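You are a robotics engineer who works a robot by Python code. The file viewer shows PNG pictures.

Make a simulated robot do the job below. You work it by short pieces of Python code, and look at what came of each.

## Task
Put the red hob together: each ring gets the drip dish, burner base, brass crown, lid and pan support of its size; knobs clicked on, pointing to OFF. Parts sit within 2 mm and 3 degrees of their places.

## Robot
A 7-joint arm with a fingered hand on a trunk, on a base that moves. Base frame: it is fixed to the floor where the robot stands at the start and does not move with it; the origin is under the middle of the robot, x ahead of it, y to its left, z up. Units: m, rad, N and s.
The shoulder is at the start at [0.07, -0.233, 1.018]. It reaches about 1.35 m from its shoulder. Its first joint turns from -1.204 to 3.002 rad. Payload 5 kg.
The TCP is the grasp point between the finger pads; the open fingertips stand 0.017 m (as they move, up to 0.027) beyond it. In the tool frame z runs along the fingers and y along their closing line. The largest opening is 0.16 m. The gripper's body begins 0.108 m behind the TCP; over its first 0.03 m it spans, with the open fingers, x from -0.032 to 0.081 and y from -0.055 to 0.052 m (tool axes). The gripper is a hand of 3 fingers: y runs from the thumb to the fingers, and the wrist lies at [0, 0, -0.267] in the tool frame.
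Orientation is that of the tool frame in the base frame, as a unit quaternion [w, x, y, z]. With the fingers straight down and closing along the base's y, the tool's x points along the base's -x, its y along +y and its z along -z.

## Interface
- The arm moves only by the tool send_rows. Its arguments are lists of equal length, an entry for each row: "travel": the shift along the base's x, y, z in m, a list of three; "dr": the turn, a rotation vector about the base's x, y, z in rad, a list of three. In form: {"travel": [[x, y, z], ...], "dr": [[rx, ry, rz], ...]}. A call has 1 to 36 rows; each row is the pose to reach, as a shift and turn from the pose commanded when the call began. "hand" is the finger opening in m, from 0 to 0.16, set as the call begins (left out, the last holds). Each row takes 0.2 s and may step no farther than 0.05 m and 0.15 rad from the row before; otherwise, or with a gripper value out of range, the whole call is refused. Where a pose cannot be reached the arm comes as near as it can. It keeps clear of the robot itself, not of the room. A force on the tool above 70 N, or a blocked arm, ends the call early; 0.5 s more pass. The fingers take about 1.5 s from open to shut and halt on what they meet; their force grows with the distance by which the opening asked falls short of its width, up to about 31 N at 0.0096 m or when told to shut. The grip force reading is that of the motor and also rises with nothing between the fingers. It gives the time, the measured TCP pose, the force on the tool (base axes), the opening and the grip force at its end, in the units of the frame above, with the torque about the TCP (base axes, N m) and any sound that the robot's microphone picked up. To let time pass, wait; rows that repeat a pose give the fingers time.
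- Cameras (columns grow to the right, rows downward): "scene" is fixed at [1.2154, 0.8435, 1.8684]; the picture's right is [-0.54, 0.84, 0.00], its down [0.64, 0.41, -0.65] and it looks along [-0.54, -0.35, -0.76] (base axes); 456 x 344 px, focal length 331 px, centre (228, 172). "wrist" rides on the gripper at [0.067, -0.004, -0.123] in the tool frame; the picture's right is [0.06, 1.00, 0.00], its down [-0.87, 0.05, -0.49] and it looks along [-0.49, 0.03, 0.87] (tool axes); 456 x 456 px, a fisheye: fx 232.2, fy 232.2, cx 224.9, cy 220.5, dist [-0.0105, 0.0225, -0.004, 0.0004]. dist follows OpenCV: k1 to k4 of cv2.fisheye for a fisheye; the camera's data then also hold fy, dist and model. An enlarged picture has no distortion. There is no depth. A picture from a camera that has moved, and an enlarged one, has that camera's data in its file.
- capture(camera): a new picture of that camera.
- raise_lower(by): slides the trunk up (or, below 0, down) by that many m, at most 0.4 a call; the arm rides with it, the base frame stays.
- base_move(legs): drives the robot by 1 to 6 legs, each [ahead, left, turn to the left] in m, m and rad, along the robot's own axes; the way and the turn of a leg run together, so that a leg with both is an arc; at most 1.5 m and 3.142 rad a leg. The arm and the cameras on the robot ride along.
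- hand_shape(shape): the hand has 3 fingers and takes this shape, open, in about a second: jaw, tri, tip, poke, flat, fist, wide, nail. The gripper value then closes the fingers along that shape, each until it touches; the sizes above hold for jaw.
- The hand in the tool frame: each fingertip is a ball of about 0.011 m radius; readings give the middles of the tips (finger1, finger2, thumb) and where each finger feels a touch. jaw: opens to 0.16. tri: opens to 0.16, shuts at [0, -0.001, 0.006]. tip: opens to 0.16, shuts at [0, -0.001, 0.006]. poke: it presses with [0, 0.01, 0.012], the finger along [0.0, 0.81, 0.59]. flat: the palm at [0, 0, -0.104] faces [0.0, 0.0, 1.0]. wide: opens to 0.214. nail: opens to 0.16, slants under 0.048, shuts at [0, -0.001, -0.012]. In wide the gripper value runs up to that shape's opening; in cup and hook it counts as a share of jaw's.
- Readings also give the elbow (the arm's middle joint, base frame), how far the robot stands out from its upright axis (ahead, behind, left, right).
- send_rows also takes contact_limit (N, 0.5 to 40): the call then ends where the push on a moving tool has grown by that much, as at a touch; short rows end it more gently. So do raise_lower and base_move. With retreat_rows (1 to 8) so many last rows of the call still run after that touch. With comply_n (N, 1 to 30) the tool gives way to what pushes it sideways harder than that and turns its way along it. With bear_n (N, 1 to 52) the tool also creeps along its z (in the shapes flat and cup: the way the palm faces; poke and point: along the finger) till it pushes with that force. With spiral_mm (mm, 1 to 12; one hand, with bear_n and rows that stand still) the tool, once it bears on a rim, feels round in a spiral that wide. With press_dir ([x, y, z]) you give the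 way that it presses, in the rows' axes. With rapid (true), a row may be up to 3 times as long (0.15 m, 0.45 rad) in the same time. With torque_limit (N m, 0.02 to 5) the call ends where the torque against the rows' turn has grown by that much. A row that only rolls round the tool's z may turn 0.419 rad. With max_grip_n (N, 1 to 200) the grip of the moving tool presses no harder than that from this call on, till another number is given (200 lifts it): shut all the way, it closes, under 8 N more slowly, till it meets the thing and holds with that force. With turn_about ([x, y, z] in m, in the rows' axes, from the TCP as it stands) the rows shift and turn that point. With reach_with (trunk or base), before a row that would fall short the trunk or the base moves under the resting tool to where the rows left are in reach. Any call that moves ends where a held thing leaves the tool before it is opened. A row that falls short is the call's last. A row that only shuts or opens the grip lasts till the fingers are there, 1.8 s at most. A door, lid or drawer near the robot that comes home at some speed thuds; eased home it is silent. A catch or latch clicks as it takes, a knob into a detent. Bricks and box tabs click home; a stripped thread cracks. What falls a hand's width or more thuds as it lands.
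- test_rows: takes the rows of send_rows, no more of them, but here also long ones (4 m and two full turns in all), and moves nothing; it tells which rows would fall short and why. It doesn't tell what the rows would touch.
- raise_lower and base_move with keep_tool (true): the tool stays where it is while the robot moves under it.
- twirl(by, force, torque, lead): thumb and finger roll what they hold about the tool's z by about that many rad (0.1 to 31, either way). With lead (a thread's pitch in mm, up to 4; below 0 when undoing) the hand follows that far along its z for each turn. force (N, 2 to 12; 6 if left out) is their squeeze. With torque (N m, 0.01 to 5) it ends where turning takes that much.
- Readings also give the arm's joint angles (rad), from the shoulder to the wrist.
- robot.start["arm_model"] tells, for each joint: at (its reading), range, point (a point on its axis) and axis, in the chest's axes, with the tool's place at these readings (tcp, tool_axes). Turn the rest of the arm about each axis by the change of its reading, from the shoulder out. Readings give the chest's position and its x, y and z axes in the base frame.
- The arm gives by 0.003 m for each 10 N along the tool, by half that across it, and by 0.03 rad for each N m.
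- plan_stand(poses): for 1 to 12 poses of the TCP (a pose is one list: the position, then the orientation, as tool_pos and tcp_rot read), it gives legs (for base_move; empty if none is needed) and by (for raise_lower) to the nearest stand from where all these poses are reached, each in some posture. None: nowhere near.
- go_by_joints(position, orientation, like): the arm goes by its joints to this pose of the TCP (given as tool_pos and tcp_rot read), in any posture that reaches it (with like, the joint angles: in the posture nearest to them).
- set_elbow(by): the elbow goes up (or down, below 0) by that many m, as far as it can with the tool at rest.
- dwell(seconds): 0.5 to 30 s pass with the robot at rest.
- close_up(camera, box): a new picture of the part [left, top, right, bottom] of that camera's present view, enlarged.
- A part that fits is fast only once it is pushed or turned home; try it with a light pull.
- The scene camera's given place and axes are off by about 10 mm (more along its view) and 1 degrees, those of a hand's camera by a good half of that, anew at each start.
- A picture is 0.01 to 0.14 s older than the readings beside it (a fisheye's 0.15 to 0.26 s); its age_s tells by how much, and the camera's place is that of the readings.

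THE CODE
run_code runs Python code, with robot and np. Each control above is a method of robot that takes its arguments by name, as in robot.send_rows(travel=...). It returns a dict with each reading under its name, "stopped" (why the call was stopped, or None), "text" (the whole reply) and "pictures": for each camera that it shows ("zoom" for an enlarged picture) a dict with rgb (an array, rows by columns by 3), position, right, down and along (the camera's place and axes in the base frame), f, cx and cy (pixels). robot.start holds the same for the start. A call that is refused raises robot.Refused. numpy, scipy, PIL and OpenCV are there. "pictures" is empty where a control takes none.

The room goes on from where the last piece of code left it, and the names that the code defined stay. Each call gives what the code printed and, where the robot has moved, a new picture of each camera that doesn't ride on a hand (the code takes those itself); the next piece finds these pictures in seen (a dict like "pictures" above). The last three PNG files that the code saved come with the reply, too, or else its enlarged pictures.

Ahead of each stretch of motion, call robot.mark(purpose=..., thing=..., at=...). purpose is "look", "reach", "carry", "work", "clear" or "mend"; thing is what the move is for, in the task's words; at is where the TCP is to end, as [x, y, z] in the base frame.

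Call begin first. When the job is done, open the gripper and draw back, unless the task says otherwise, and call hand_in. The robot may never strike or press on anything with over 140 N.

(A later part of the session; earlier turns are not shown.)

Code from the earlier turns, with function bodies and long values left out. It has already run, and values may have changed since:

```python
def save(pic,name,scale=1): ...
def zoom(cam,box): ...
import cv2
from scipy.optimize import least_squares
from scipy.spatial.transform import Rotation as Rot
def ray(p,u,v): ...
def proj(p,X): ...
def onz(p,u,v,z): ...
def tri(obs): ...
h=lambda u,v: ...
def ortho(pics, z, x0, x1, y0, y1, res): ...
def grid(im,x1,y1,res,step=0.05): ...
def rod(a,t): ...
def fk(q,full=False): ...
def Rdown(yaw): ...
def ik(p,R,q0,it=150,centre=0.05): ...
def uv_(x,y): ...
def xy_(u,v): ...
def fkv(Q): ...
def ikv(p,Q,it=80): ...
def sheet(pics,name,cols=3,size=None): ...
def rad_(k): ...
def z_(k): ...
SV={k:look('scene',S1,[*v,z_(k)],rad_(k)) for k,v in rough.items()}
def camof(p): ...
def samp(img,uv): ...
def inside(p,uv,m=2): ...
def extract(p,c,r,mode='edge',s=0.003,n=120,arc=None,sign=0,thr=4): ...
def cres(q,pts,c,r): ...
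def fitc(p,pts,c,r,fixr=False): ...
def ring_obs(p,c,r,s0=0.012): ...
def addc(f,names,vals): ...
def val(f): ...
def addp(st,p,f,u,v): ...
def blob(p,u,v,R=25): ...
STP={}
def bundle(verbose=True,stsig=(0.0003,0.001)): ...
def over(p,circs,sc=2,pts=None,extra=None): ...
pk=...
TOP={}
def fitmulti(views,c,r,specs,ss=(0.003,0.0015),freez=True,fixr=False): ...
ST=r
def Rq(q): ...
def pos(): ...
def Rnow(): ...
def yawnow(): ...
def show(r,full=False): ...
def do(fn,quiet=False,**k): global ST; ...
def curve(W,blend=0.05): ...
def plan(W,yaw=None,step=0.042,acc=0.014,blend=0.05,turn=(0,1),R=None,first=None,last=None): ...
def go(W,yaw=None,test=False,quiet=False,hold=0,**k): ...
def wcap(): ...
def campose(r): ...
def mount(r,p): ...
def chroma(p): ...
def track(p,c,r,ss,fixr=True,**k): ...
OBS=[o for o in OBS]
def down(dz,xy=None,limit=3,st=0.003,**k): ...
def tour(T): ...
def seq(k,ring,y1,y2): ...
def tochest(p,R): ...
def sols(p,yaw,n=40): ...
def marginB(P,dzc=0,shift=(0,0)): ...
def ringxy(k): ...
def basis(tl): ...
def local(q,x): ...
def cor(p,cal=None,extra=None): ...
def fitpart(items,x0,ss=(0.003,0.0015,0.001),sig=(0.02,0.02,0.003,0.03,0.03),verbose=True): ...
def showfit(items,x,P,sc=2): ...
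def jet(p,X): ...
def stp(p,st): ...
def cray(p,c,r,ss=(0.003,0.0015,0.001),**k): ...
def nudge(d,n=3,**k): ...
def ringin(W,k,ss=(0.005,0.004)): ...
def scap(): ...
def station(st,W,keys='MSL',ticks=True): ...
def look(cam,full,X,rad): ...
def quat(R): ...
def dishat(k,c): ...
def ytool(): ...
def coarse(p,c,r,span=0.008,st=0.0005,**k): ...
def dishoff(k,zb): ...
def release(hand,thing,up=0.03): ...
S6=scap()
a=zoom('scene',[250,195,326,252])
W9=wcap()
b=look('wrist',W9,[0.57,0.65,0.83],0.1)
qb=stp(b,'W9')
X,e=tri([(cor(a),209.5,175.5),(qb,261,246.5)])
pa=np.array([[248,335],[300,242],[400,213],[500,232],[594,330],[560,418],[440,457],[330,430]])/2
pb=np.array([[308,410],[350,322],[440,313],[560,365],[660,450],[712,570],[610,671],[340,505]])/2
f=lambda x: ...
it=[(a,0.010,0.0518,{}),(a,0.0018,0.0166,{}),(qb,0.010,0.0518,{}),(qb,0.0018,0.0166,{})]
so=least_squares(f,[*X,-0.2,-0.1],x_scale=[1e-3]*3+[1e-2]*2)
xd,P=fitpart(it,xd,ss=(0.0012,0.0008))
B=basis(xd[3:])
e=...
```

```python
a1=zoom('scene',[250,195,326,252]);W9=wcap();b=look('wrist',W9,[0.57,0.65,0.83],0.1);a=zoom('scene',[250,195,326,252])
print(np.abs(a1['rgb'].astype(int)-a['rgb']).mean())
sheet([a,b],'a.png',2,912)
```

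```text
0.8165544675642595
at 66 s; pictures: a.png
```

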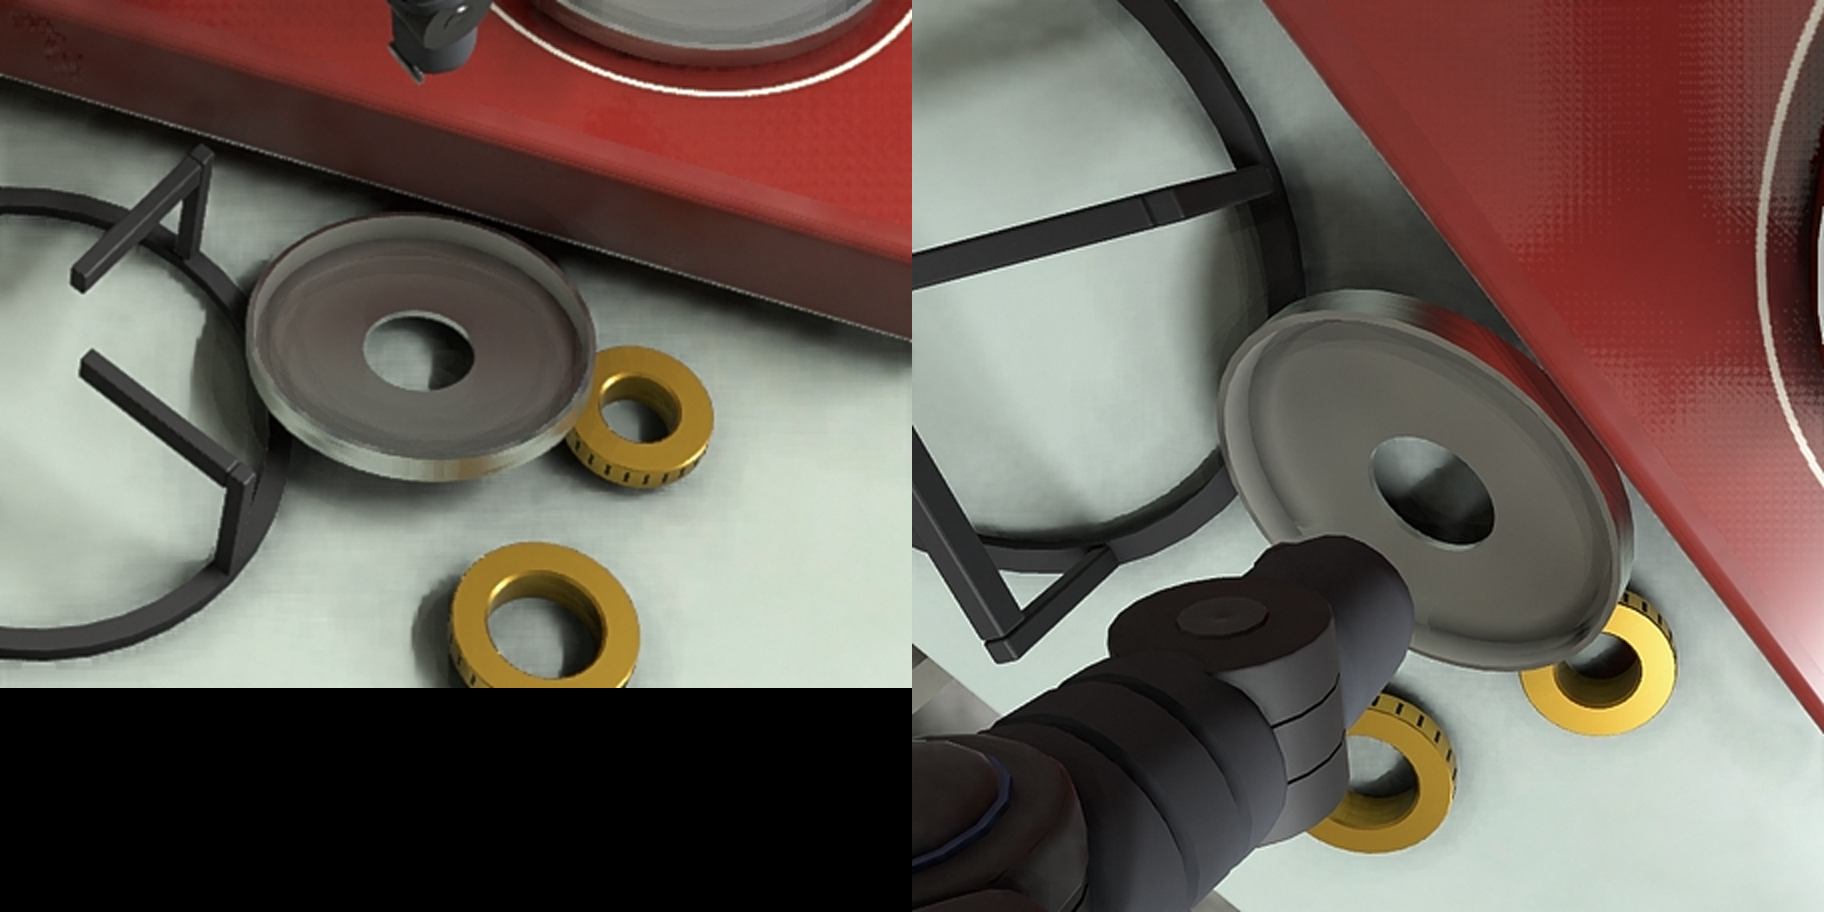

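```python
robot.mark(purpose='mend',thing='small drip dish',at=[0.56,0.645,0.845])
r=do('dwell',seconds=1.0)
W9=wcap();b=look('wrist',W9,[0.57,0.65,0.83],0.1);a=zoom('scene',[250,195,326,252])
sheet([a,b],'a.png',2,912)
```

```text
t: 66.7; tool_pos: [0.4921, 0.6465, 0.9593]; force: [-0.4, 0.4, 0.3]; mean force: [0.36, 0.06, 0.05]; torque: [0.0, -0.01, 0.01]; gripper_width: 0.0846; finger_force: 0.0; fingertips: [[0.0157, 0.0521, 0.0062], [-0.0152, 0.0522, 0.0059], [-0.0003, -0.0545, 0.0054]]; joint angles: [1.58, 0.745, -1.909, 1.641, -1.239, -0.019, 0.246] | yaw 64.42 lean [-3.8  2.3]
at 67 s; pictures: scene, a.png
```

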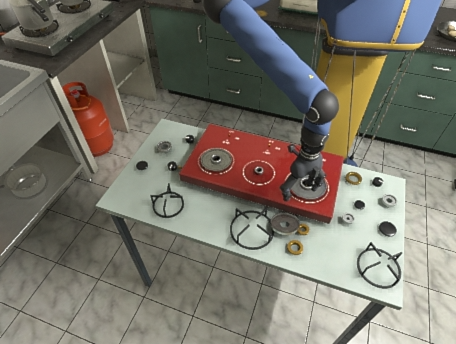

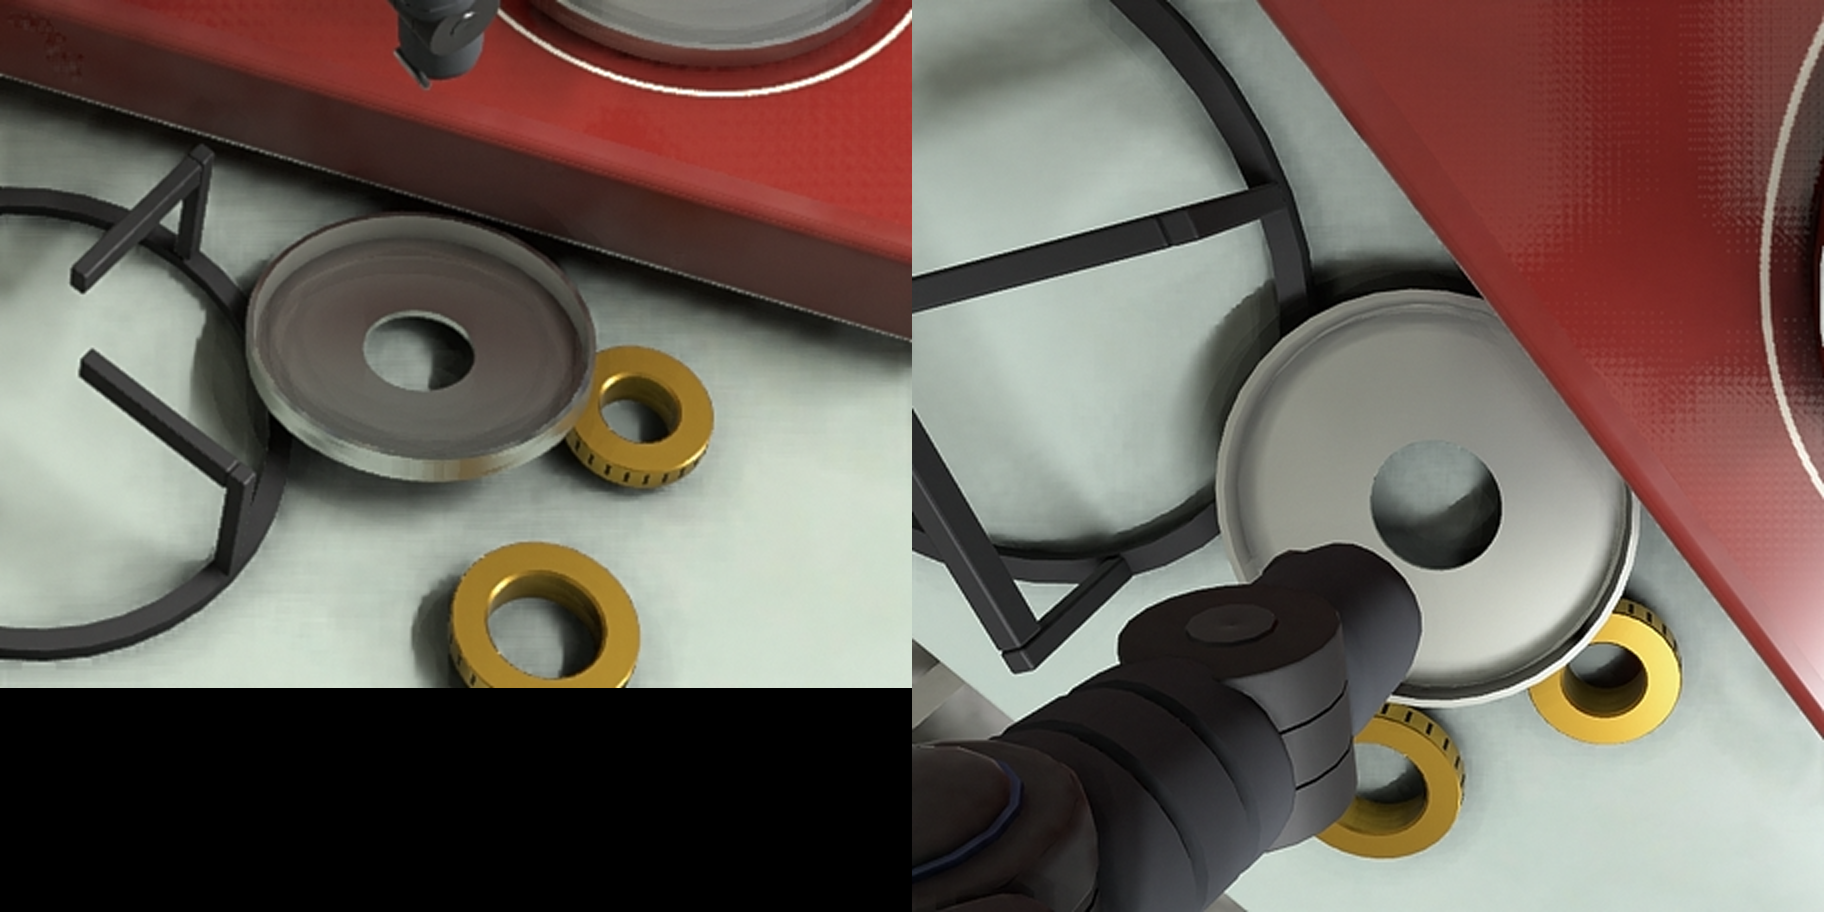

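```python
OBS=[o for o in OBS if o['st']!='W9'];STP.pop('W9')
station('W9',W9,'LS');bundle(False,(0.0009,0.0015));print(STP['W9']*1e3)
qb=stp(b,'W9')
X,e=tri([(cor(a),209.5,175.5),(qb,262,252.5)]);print(X,e)
pb=np.array([[305,480],[350,355],[430,300],[500,290],[728,520],[690,640],[560,705],[330,580]])/2
f=lambda x:np.r_[cres(local(cor(a),x),pa,[0,0,0.01],0.0518),cres(local(qb,x),pb,[0,0,0.01],0.0518),(proj(cor(a),x[:3]+0.0018*basis(x[3:])[2])-[209.5,175.5]),(proj(qb,x[:3]+0.0018*basis(x[3:])[2])-[262,252.5])]
so=least_squares(f,[*X,-0.2,-0.1],x_scale=[1e-3]*3+[1e-2]*2);xd=so.x;print(xd,np.abs(so.fun).round(1))
it=[(a,0.010,0.0518,{}),(a,0.0018,0.0166,{}),(qb,0.010,0.0518,{}),(qb,0.0018,0.0166,{})]
xd,P=fitpart(it,xd,ss=(0.0012,0.0008))
sheet(showfit(it,xd,P),'a.png',2)
B=basis(xd[3:])
for ang in range(0,360,30):
    e=np.array([np.cos(np.radians(ang)),np.sin(np.radians(ang)),0]);print(ang,(xd[:3]+0.052*e@B).round(4))
```

```text
W9 L 125 [1.6 2.  0. ] -0.5 0.1
W9 S 80 [1.8 3.  0. ] -0.3 0.11
scene [ -1.5 -10.6  11.4   8.2 -18.7 -15.9] [2.3 1.6 2.2 1.  1.3 1.1]
wrist [-8.8 -1.3 -1.9 -6.8 -2.8 -0.1] [1.3 1.2 0.9 0.9 1.  1.4]
bad: []
[ 0.53623804 -0.65138616 -1.25503546  0.50868263 -0.08711293  1.09418056]
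[0.56010207 0.64419474 0.83370344] [0.0001 0.0001]
[ 0.5600997   0.64460704  0.83217494 -0.1792739  -0.17466894] [0.1 0.7 0.1 0.3 0.6 0.2 0.5 0.7 0.2 2.  1.4 0.8 0.5 3.9 0.2 1.5 0.3 0.5 0.7 0.3]
fit [0.5604 0.6446 0.8323] tilt deg [-9.2 -9.2] n [115, 120, 86, 111] med [0.26, 0.21, 0.21, 0.2]
0 [0.6117 0.6446 0.8406]
30 [0.6042 0.6703 0.8435]
60 [0.585  0.6891 0.8434]
90 [0.5591 0.696  0.8404]
120 [0.5336 0.6891 0.8352]
150 [0.5153 0.6703 0.8292]
180 [0.5091 0.6446 0.8241]
210 [0.5166 0.6189 0.8212]
240 [0.5359 0.6001 0.8212]
270 [0.5617 0.5932 0.8243]
300 [0.5872 0.6001 0.8295]
330 [0.6055 0.6189 0.8355]
at 67 s; pictures: a.png
```

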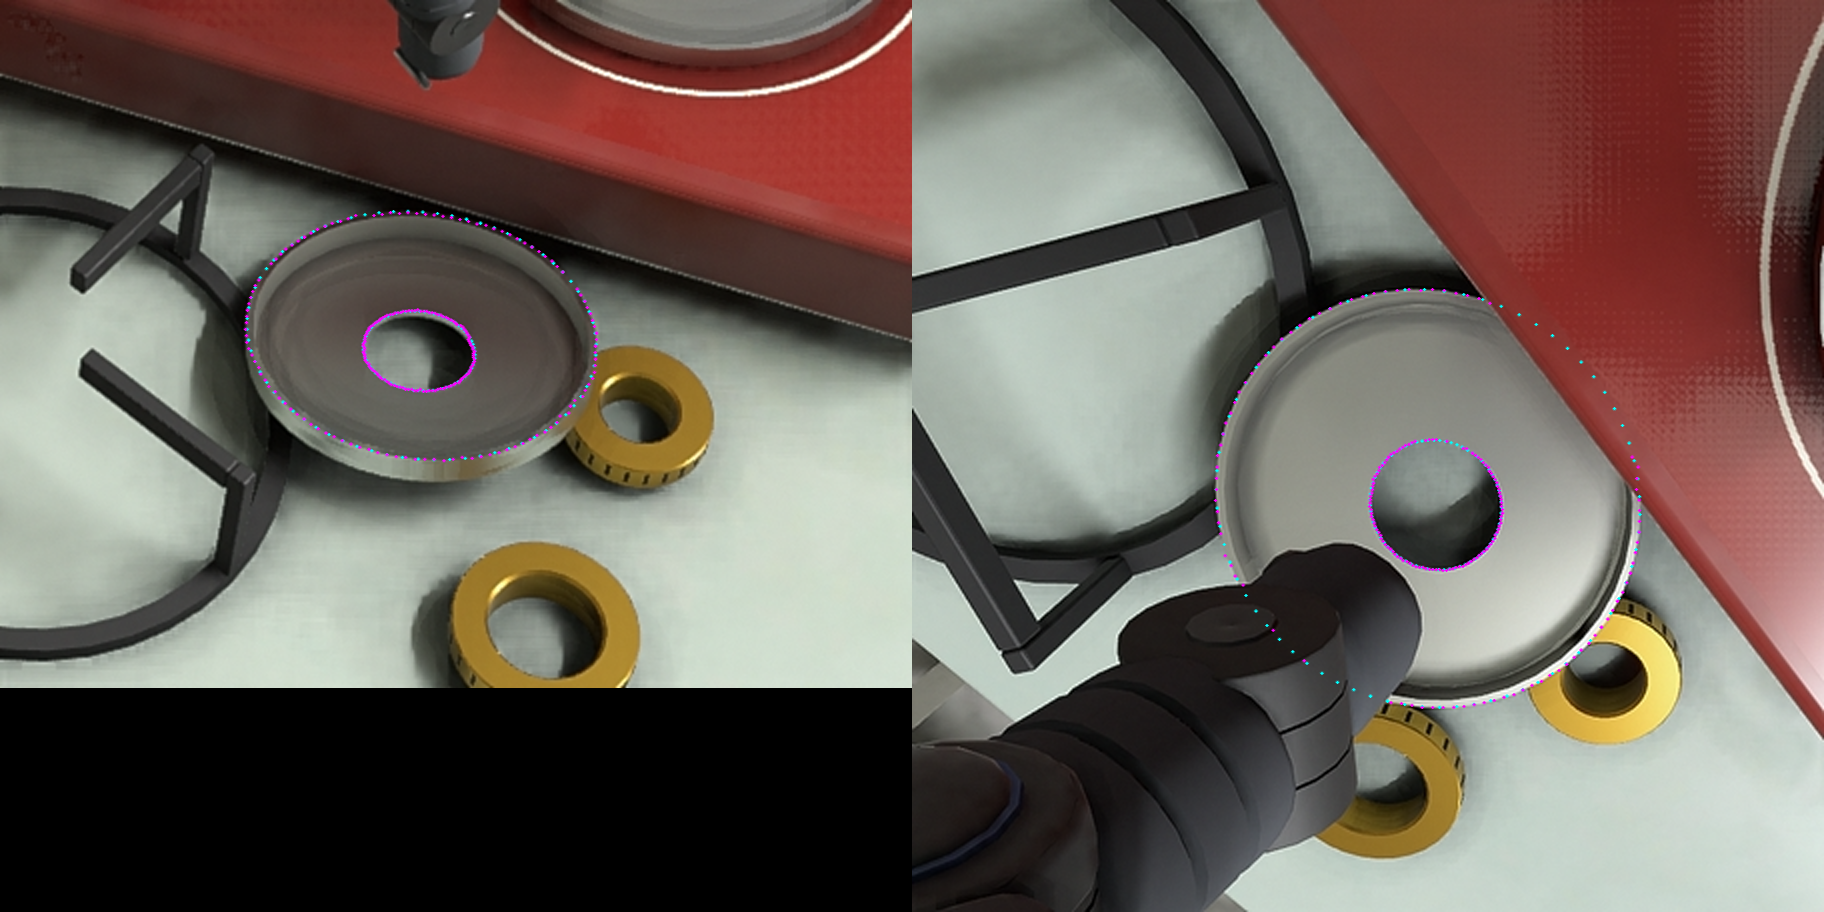

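```python
def plan(W,yaw=None,step=0.042,acc=0.014,blend=0.05,turn=(0,1),R=None,first=None,last=None):
    p0=pos();P,s=curve([p0]+list(W),blend);L=s[-1]
    Rt=R if R is not None else (Rdown(np.radians(yaw)) if yaw is not None else Rnow())
    rv=Rot.from_matrix(Rt@Rnow().T).as_rotvec();ang=np.linalg.norm(rv)
    for n in range(1,200):
        i=np.arange(n);v=np.minimum(np.minimum((first or acc)+acc*i,(last or acc)+acc*i[::-1]),step)
        if v.sum()<L:continue
        f=np.cumsum(v)/v.sum()
        wv=np.clip(np.minimum(f-turn[0],turn[1]-np.r_[0,f[:-1]])*L/v*v.sum()/L,0,1)  # share of each row inside the turning stretch
        idx=np.nonzero(wv>0)[0];wv[idx[0]]*=0.55;wv[idx[-1]]*=0.55;g=np.cumsum(wv)/wv.sum()
        if np.diff(np.r_[0,g]).max()*ang<=0.147:break
    T=np.stack([np.interp(f*L,s,P[:,k]) for k in range(3)],1)-p0
    return dict(travel=T.round(5).tolist(),dr=np.outer(g,rv).round(5).tolist())
cS=np.array([0.5596,0.6438]);ey=np.array([np.cos(np.radians(-42)),np.sin(np.radians(-42))])
t=cS+0.001*ey
robot.mark(purpose='mend',thing='small drip dish',at=[*t,0.844])
go([[*t,0.95],[*t,0.905]],yaw=228,test=True,blend=0.03,turn=(0,0.95))
print(np.round(plan([[*t,0.95],[*t,0.905]],yaw=228,blend=0.03,turn=(0,0.95))['dr'][-1],3))
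```

```text
22 every row is in reach
fingertips at the last pose, as now bent (base frame): [[0.609, 0.619, 0.9], [0.588, 0.597, 0.9], [0.518, 0.679, 0.901]]
[ 0.005 -0.004  2.855]
at 67 s; pictures: scene
```

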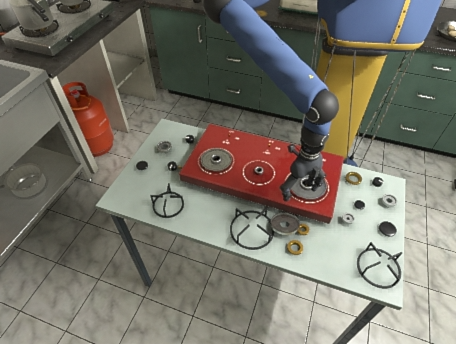

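```python
r=go([[*t,0.95],[*t,0.905]],yaw=228,hand=0.114,blend=0.03,turn=(0,0.95),hold=2)
W10=wcap();b=look('wrist',W10,[0.56,0.645,0.835],0.09);a=zoom('scene',[250,195,326,252])
it=[(b,0.010,0.0518,{}),(b,0.0018,0.0166,{})]
c1=coarse(local(cor(b),xd),[0,0,0.0018],0.0166);print(c1)
x0=xd.copy();x0[:3]+=np.r_[c1[:2],0]@basis(xd[3:])
xw,P=fitpart(it,x0,ss=(0.0015,0.001),sig=(0.02,0.02,0.001,0.01,0.01))
sheet(showfit(it,xw,P)+[cv2.resize(a['rgb'],None,fx=2,fy=2)],'a.png',2)
station('W10',W10,'LS')
```

```text
t: 71.7; tool_pos: [0.5595, 0.6421, 0.9041]; force: [-0.9, 0.2, 0.5]; mean force: [0.09, -0.16, -0.56]; torque: [0.0, -0.01, 0.03]; gripper_width: 0.111; finger_force: 0.1; fingertips: [[0.0151, 0.0672, 0.0058], [-0.0141, 0.0672, 0.006], [0.0004, -0.069, 0.0047]]; joint angles: [1.669, 0.621, -2.239, 1.438, -0.969, 0.157, -2.665]; joints allow a turn about the tool's z of: [5.934, -0.349] | yaw -131.84 lean [-5.1  6.5]
[ 0.0015 -0.003   0.0018]
fit [0.5622 0.6415 0.831 ] tilt deg [-9.6 -9.1] n [114, 115] med [0.18, 0.53]
W10 L 69 [ 4.1 -2.1  0. ] -1.0 0.03
W10 S 160 [3.3 0.4 0. ] -0.9 0.06
at 72 s; pictures: scene, a.png
```

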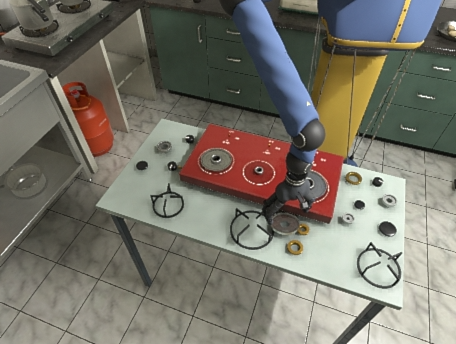

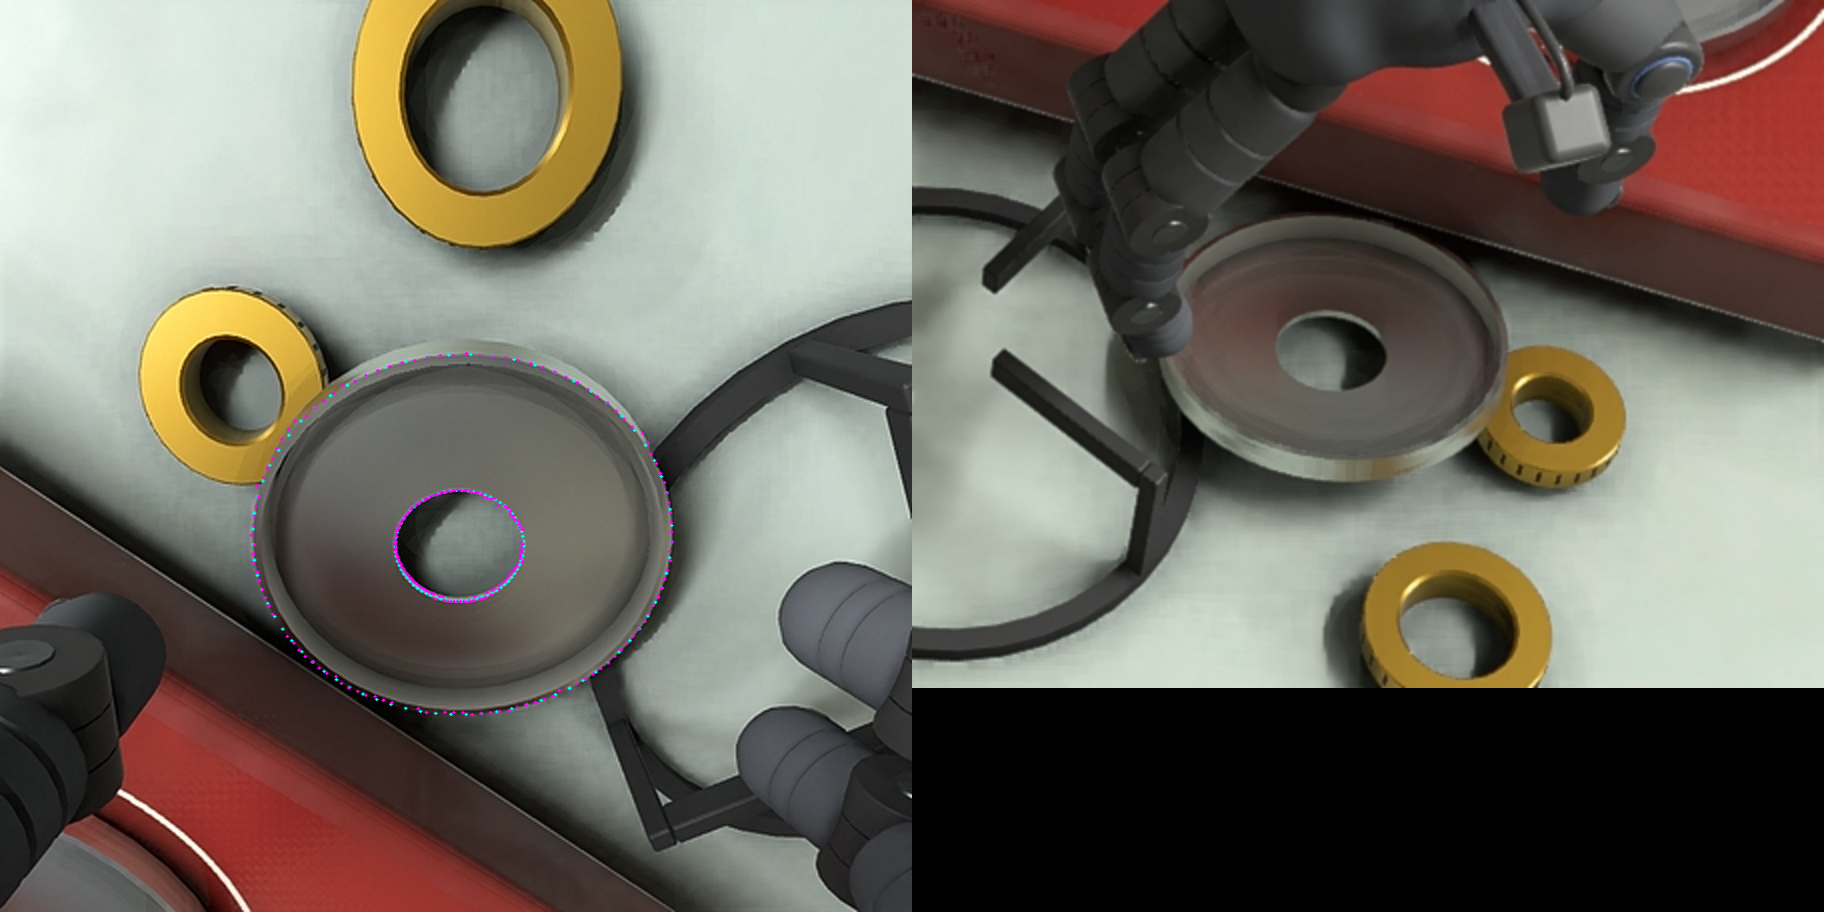

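```python
bundle(False,(0.0009,0.0015));print({s:(STP[s]*1e3).round(1).tolist() for s in STP})
MR=np.array([[0.0631,-0.8700,-0.4890],[0.9980,0.0560,0.0293],[0.0019,-0.4899,0.8718]]);U,_,Vt=np.linalg.svd(MR);MR=U@Vt;MT=np.array([0.067,-0.0044,-0.1227])
def tcpof(p):
    R=np.array([p['right'],p['down'],p['along']]).T@MR.T;return p['position']-R@MT,R
xw,P=fitpart(it,xw,ss=(0.003,0.0015,0.001),sig=(0.02,0.02,0.003,0.01,0.01))
tp,Rp=tcpof(b);print(tp,pos(),Rp[:,2],Rnow()[:,2])
mid=xw[:3]+0.005*basis(xw[3:])[2];print('dish mid - tcp',mid-tp)
for k in 'MSL':print(k,ringxy(k))
```

```text
scene [ -3.5 -11.   11.2   8.1 -18.3 -15.3] [1.6 1.3 1.8 1.  1.2 1. ]
wrist [-10.   -2.   -2.6  -7.2  -3.3   0.4] [0.5 0.5 0.7 0.8 0.9 1.2]
bad: []
{'W0': [-0.2, -0.3, 0.1, 0.1, -0.3, -1.3], 'W1': [-0.1, 0.0, 1.8, -0.9, 1.1, -0.4], 'W2': [-1.3, -0.6, 1.1, -0.3, 0.1, 0.8], 'W6': [1.1, 0.6, 0.4, 0.4, -0.3, 0.1], 'W7': [0.8, 0.1, -1.1, 0.8, -0.3, 0.8], 'W8': [-0.8, 0.4, 0.1, -0.3, -0.7, -0.2], 'W9': [0.6, -0.8, -1.1, 0.5, -0.1, 1.3], 'W10': [-0.3, 0.6, -1.4, -0.6, 0.5, -1.1]}
fit [0.5622 0.6434 0.8308] tilt deg [-11.3  -9.8] n [120, 113] med [0.32, 0.49]
[0.56039955 0.64090387 0.9044324 ] [0.5595 0.6421 0.9041] [-0.00731289  0.00312866 -0.99999604] [-0.00508975  0.00648768 -0.999966  ]
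dish mid - tcp [ 0.00087634  0.00166032 -0.06879663]
M [0.47808833 0.28076042]
S [0.43506636 0.45571598]
L [0.38972264 0.64028255]
at 72 s; pictures: none, as the robot has not moved
```

```python
r=down(0.9043-0.8435,pos()[:2]+[0.0016,0.0010],limit=3,st=0.005)
W=wcap();save(W,'w.png',2);save(zoom('scene',[250,195,326,252]),'a.png',2)
```

```text
t: 74.6; tool_pos: [0.562, 0.6435, 0.8613]; force: [2.5, 0.7, 1.0]; torque: [0.08, 0.09, -0.09]; gripper_width: 0.1129; finger_force: 0.0; fingertips: [[0.0151, 0.0672, 0.0058], [-0.0141, 0.0672, 0.006], [-0.0001, -0.0685, 0.0052]]; touch: [-, -, [-0.0112, -0.0774, -0.0175]]; joint angles: [1.606, 0.599, -2.241, 1.381, -0.929, 0.147, -2.679]; joints allow a turn about the tool's z of: [5.934, -0.349]; stopped in row 12: the force on the tool changed by as much as was asked; the commanded pose now lies on the row's line, as far along as the tool got | yaw -132.20 lean [-9.5  6.7]
at 75 s; pictures: scene, w.png, a.png
```

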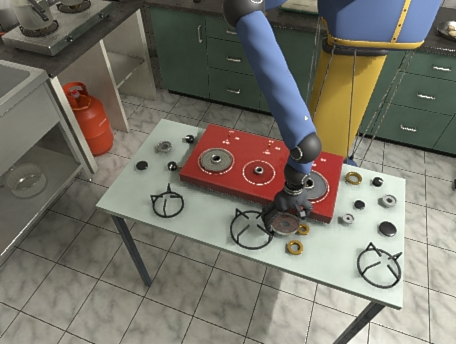

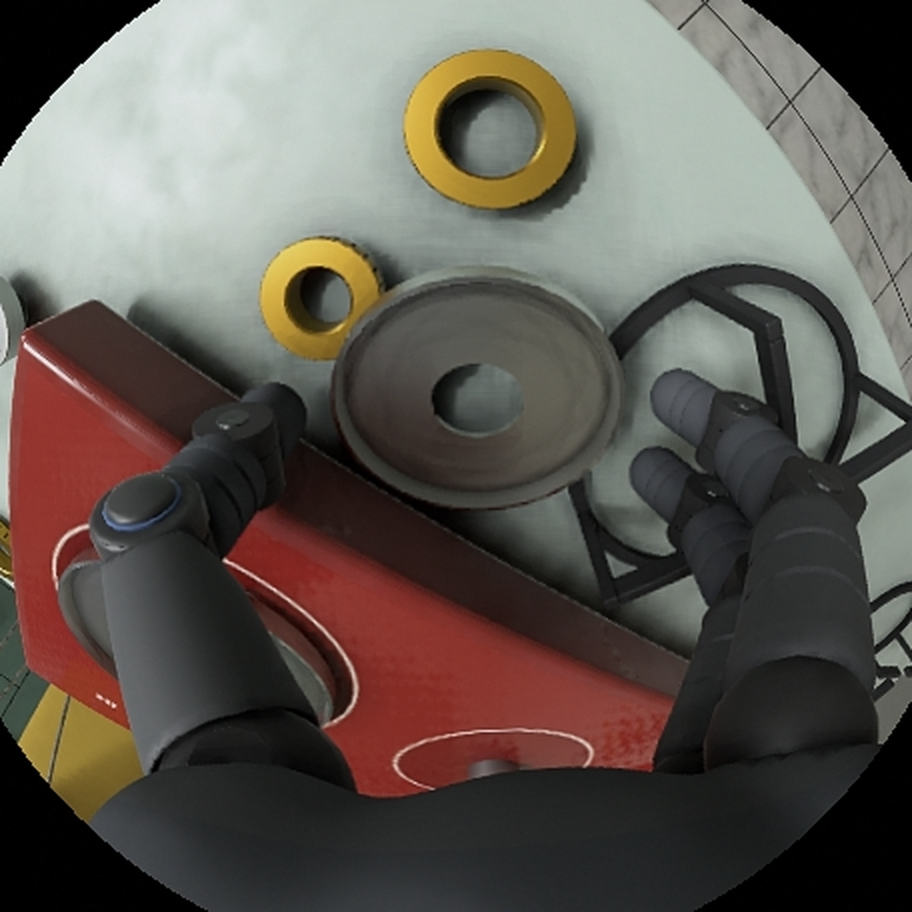

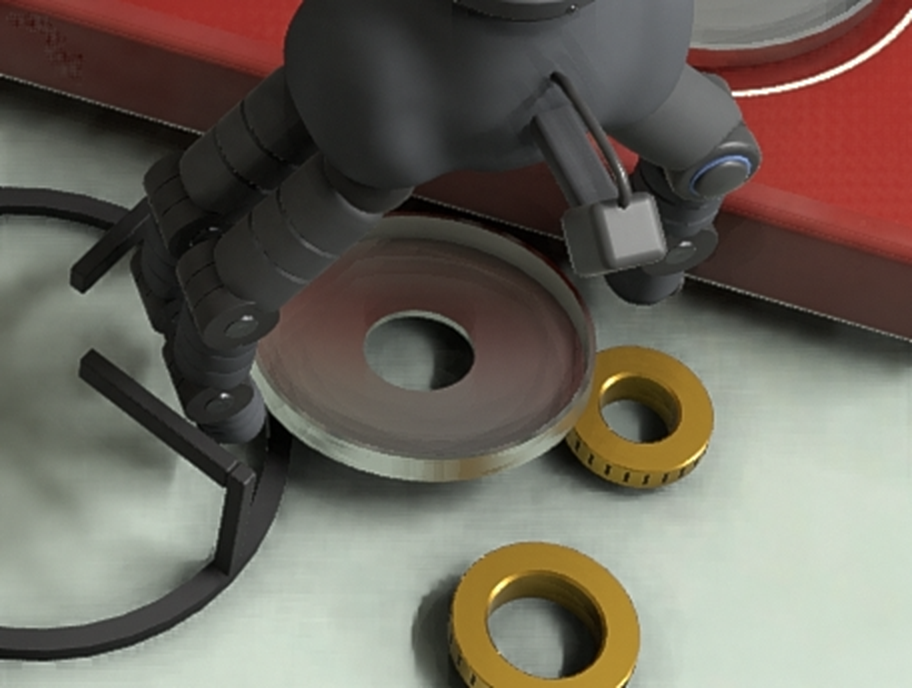

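```python
r=down(0.0175,pos()[:2]+[0.0037,-0.0004],limit=4,st=0.003)
W=wcap();save(W,'w.png',2);save(zoom('scene',[250,195,326,252]),'a.png',2)
```

```text
t: 76.2; tool_pos: [0.5643, 0.6423, 0.8431]; force: [-0.7, 0.8, -0.5]; torque: [0.01, -0.03, -0.02]; gripper_width: 0.1131; finger_force: 0.2; fingertips: [[0.0151, 0.0672, 0.0058], [-0.0141, 0.0672, 0.006], [0.0002, -0.0679, 0.0055]]; joint angles: [1.58, 0.586, -2.244, 1.353, -0.911, 0.145, -2.691]; joints allow a turn about the tool's z of: [5.934, -0.349] | yaw -131.95 lean [-8.7  4.9]
at 76 s; pictures: scene, w.png, a.png
```

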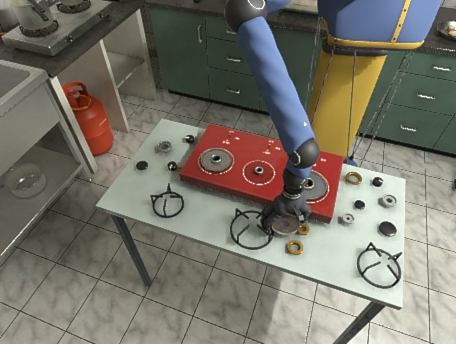

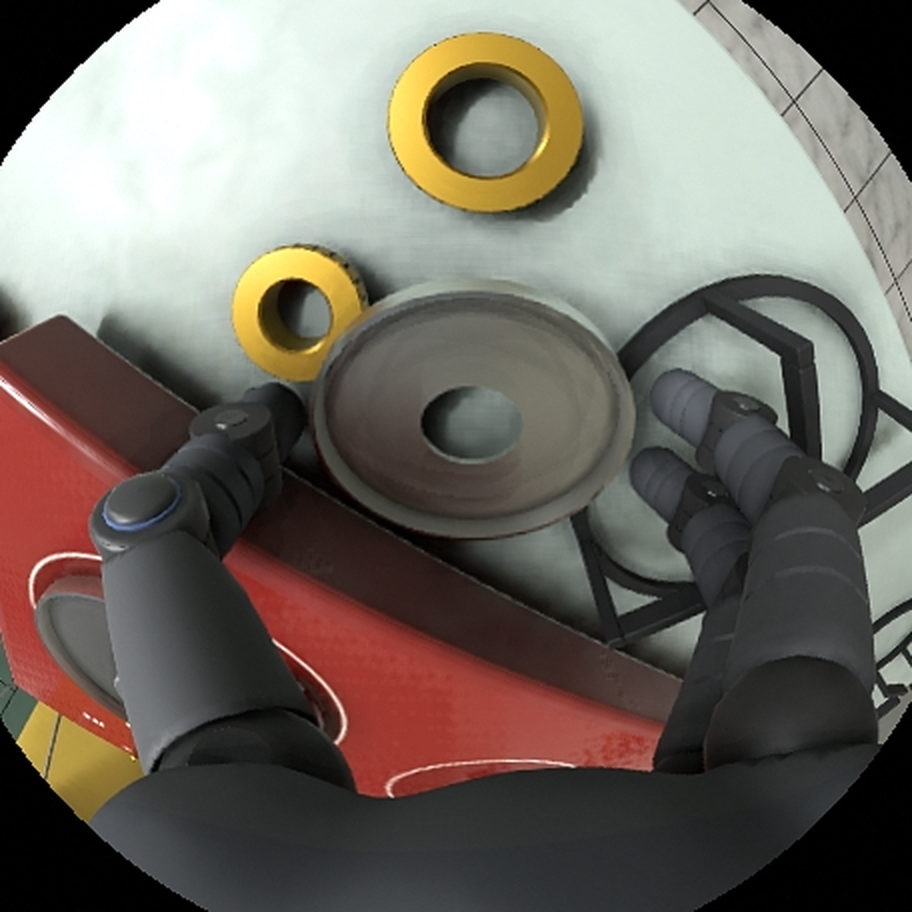

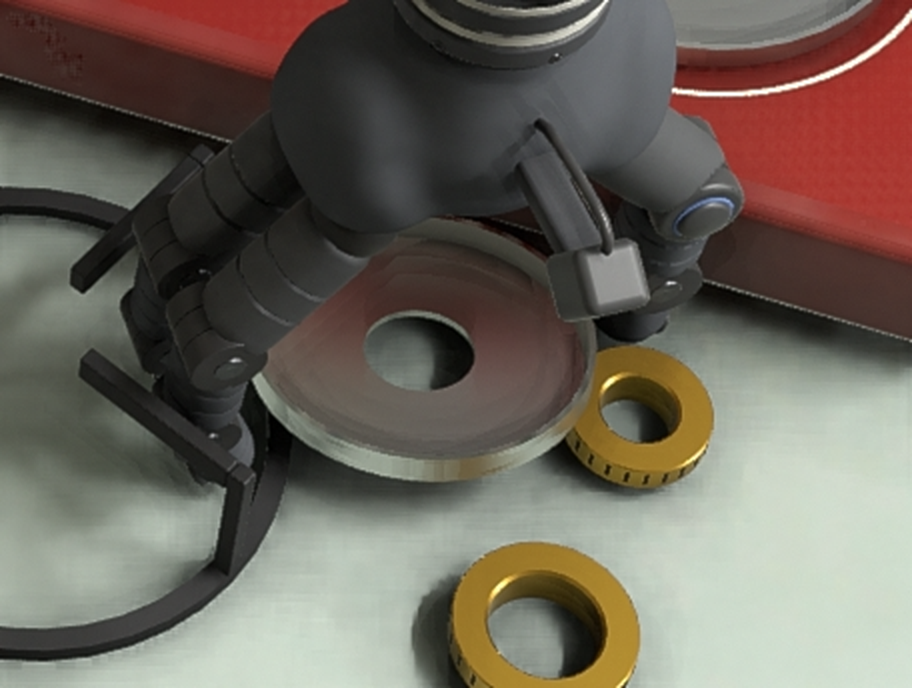

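```python
r=do('send_rows',travel=[[0,0,0]]*3,dr=[[0,0,0]]*3,hand=0.085,max_grip_n=15)
W=wcap();b=look('wrist',W,[0.562,0.643,0.835],0.075);a=zoom('scene',[250,195,326,252])
it=[(b,0.010,0.0518,{}),(b,0.0018,0.0166,{})]
c1=coarse(local(cor(b),xw),[0,0,0.0018],0.0166);x0=xw.copy();x0[:3]+=np.r_[c1[:2],0]@basis(xw[3:])
xg,P=fitpart(it,x0,ss=(0.003,0.0015,0.001),sig=(0.02,0.02,0.003,0.05,0.05))
sheet(showfit(it,xg,P)+[cv2.resize(a['rgb'],None,fx=2,fy=2)],'a.png',2)
```

```text
t: 77.6; tool_pos: [0.5642, 0.6422, 0.8433]; force: [-0.1, -0.1, -0.4]; mean force: [-0.02, -0.05, 0.45]; torque: [-0.03, 0.02, -0.01]; gripper_width: 0.0931; finger_force: 15.0; fingertips: [[0.0153, 0.0545, 0.0064], [-0.015, 0.0566, 0.0072], [0.0005, -0.0606, 0.0048]]; touch: [[0.013, 0.0475, 0.0063], [-0.0131, 0.0491, 0.0065], [-0.0007, -0.0532, 0.0056]]; joint angles: [1.581, 0.588, -2.244, 1.353, -0.911, 0.145, -2.691]; joints allow a turn about the tool's z of: [5.934, -0.349] | yaw -131.95 lean [-7.7  7.5]
fit [0.5605 0.64   0.8258] tilt deg [-0.6 -6.8] n [93, 115] med [0.43, 0.49]
at 78 s; pictures: scene, a.png
```

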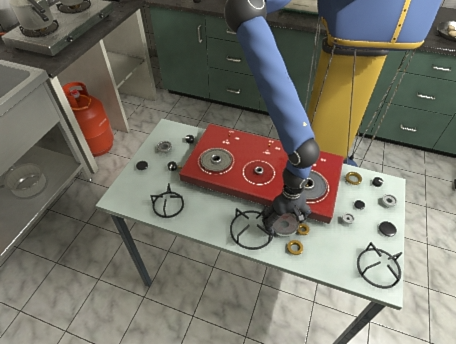

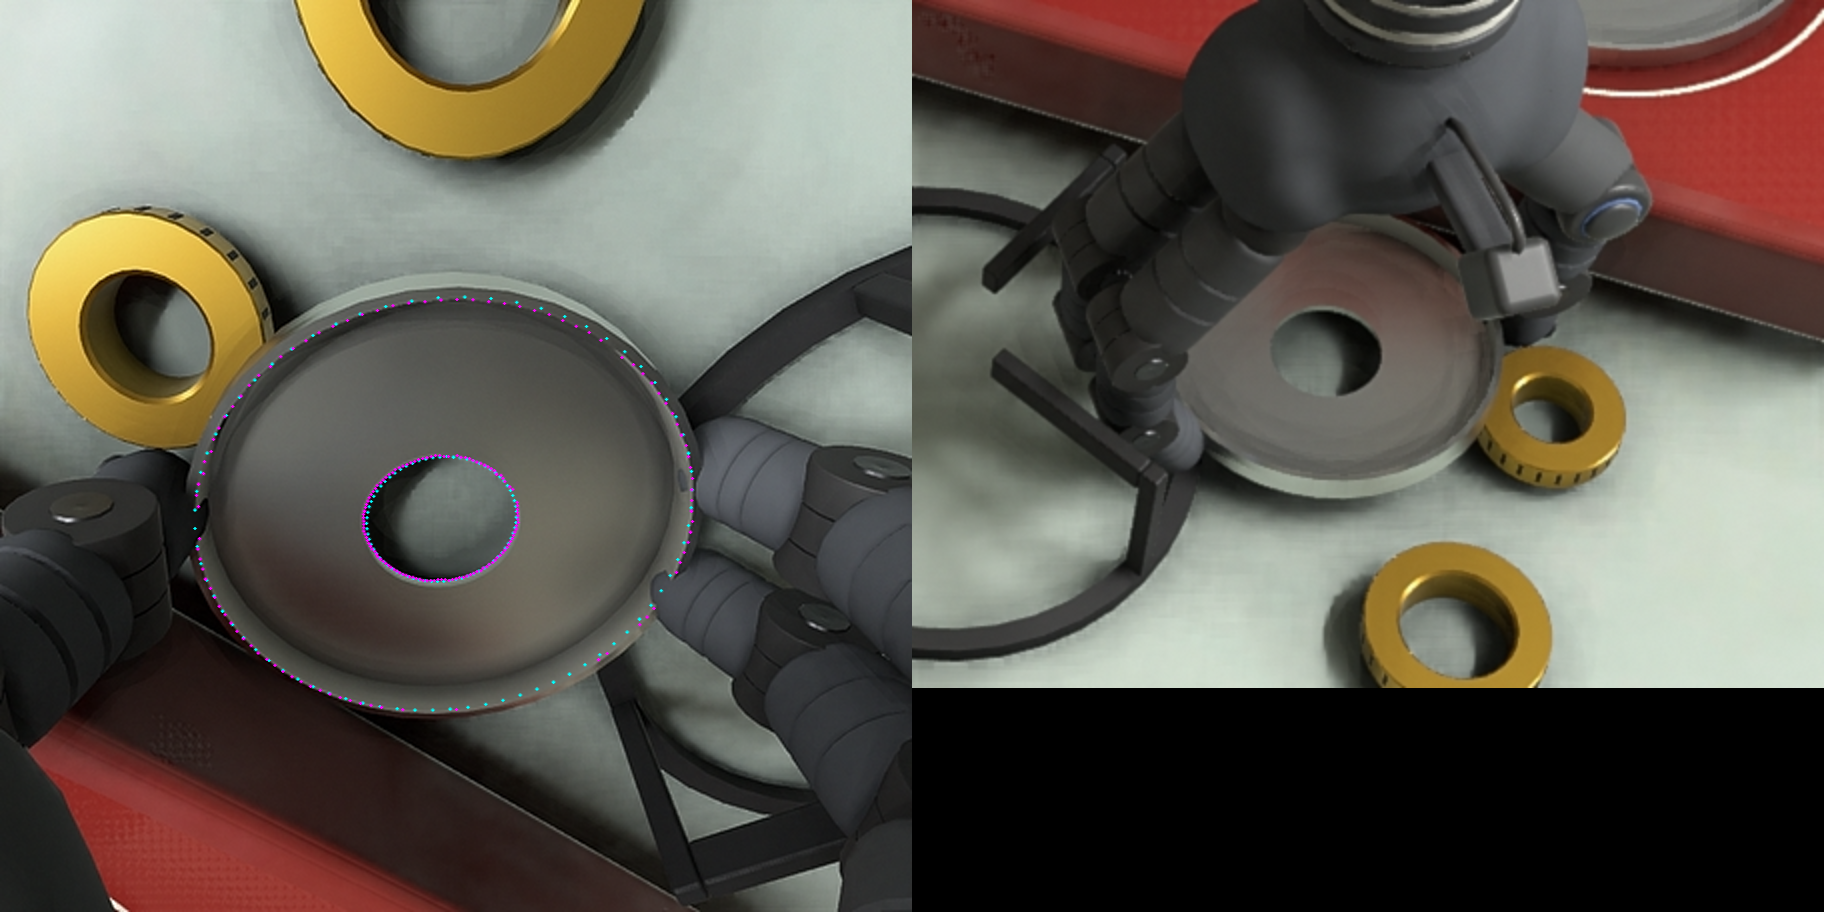

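```python
p=pos();t=ringxy('S')+0.003*ytool()
robot.mark(purpose='carry',thing='small drip dish',at=[*t,0.897])
r=go([[p[0]+0.002,p[1]+0.0005,0.852],[p[0]+0.002,p[1]+0.0005,0.945],[*t,0.945],[*t,0.923]],blend=[0.004,0.025,0.02],first=0.004,last=0.004,step=0.028,acc=0.007,hold=2)
print(r['stopped'])
```

```text
t: 81.3; tool_pos: [0.4376, 0.4546, 0.9222]; force: [-0.6, -0.5, -0.3]; mean force: [0.09, 0.24, 0.05]; torque: [0.0, 0.01, -0.01]; gripper_width: 0.093; finger_force: 14.8; fingertips: [[0.0154, 0.0547, 0.0075], [-0.015, 0.0566, 0.0072], [0.0005, -0.0606, 0.0048]]; touch: [[0.0128, 0.0472, 0.0062], [-0.014, 0.0488, 0.0054], [-0.0011, -0.0519, 0.0054]]; joint angles: [1.695, 1.038, -2.182, 1.876, -1.068, -0.084, -2.705]; joints allow a turn about the tool's z of: [5.76, -0.349] | yaw -131.95 lean [-8.7  4.9]
None
at 81 s; pictures: scene
```

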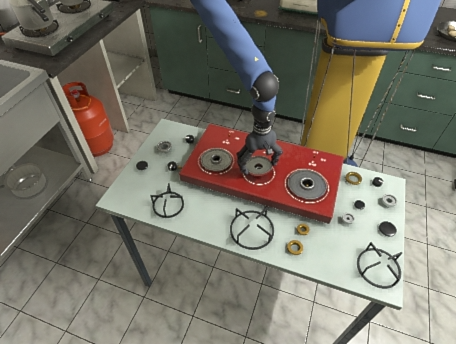

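```python
W=wcap();tp,Rp=tcpof(W);S=scap()
b=look('wrist',W,[*ringxy('S'),0.905],0.075);a=look('scene',S,[*ringxy('S'),0.905],0.075)
sheet([b,a],'a.png',2,912);print(tp,pos())
```

```text
[0.43829638 0.45131987 0.92211951] [0.4376 0.4546 0.9222]
at 81 s; pictures: a.png
```

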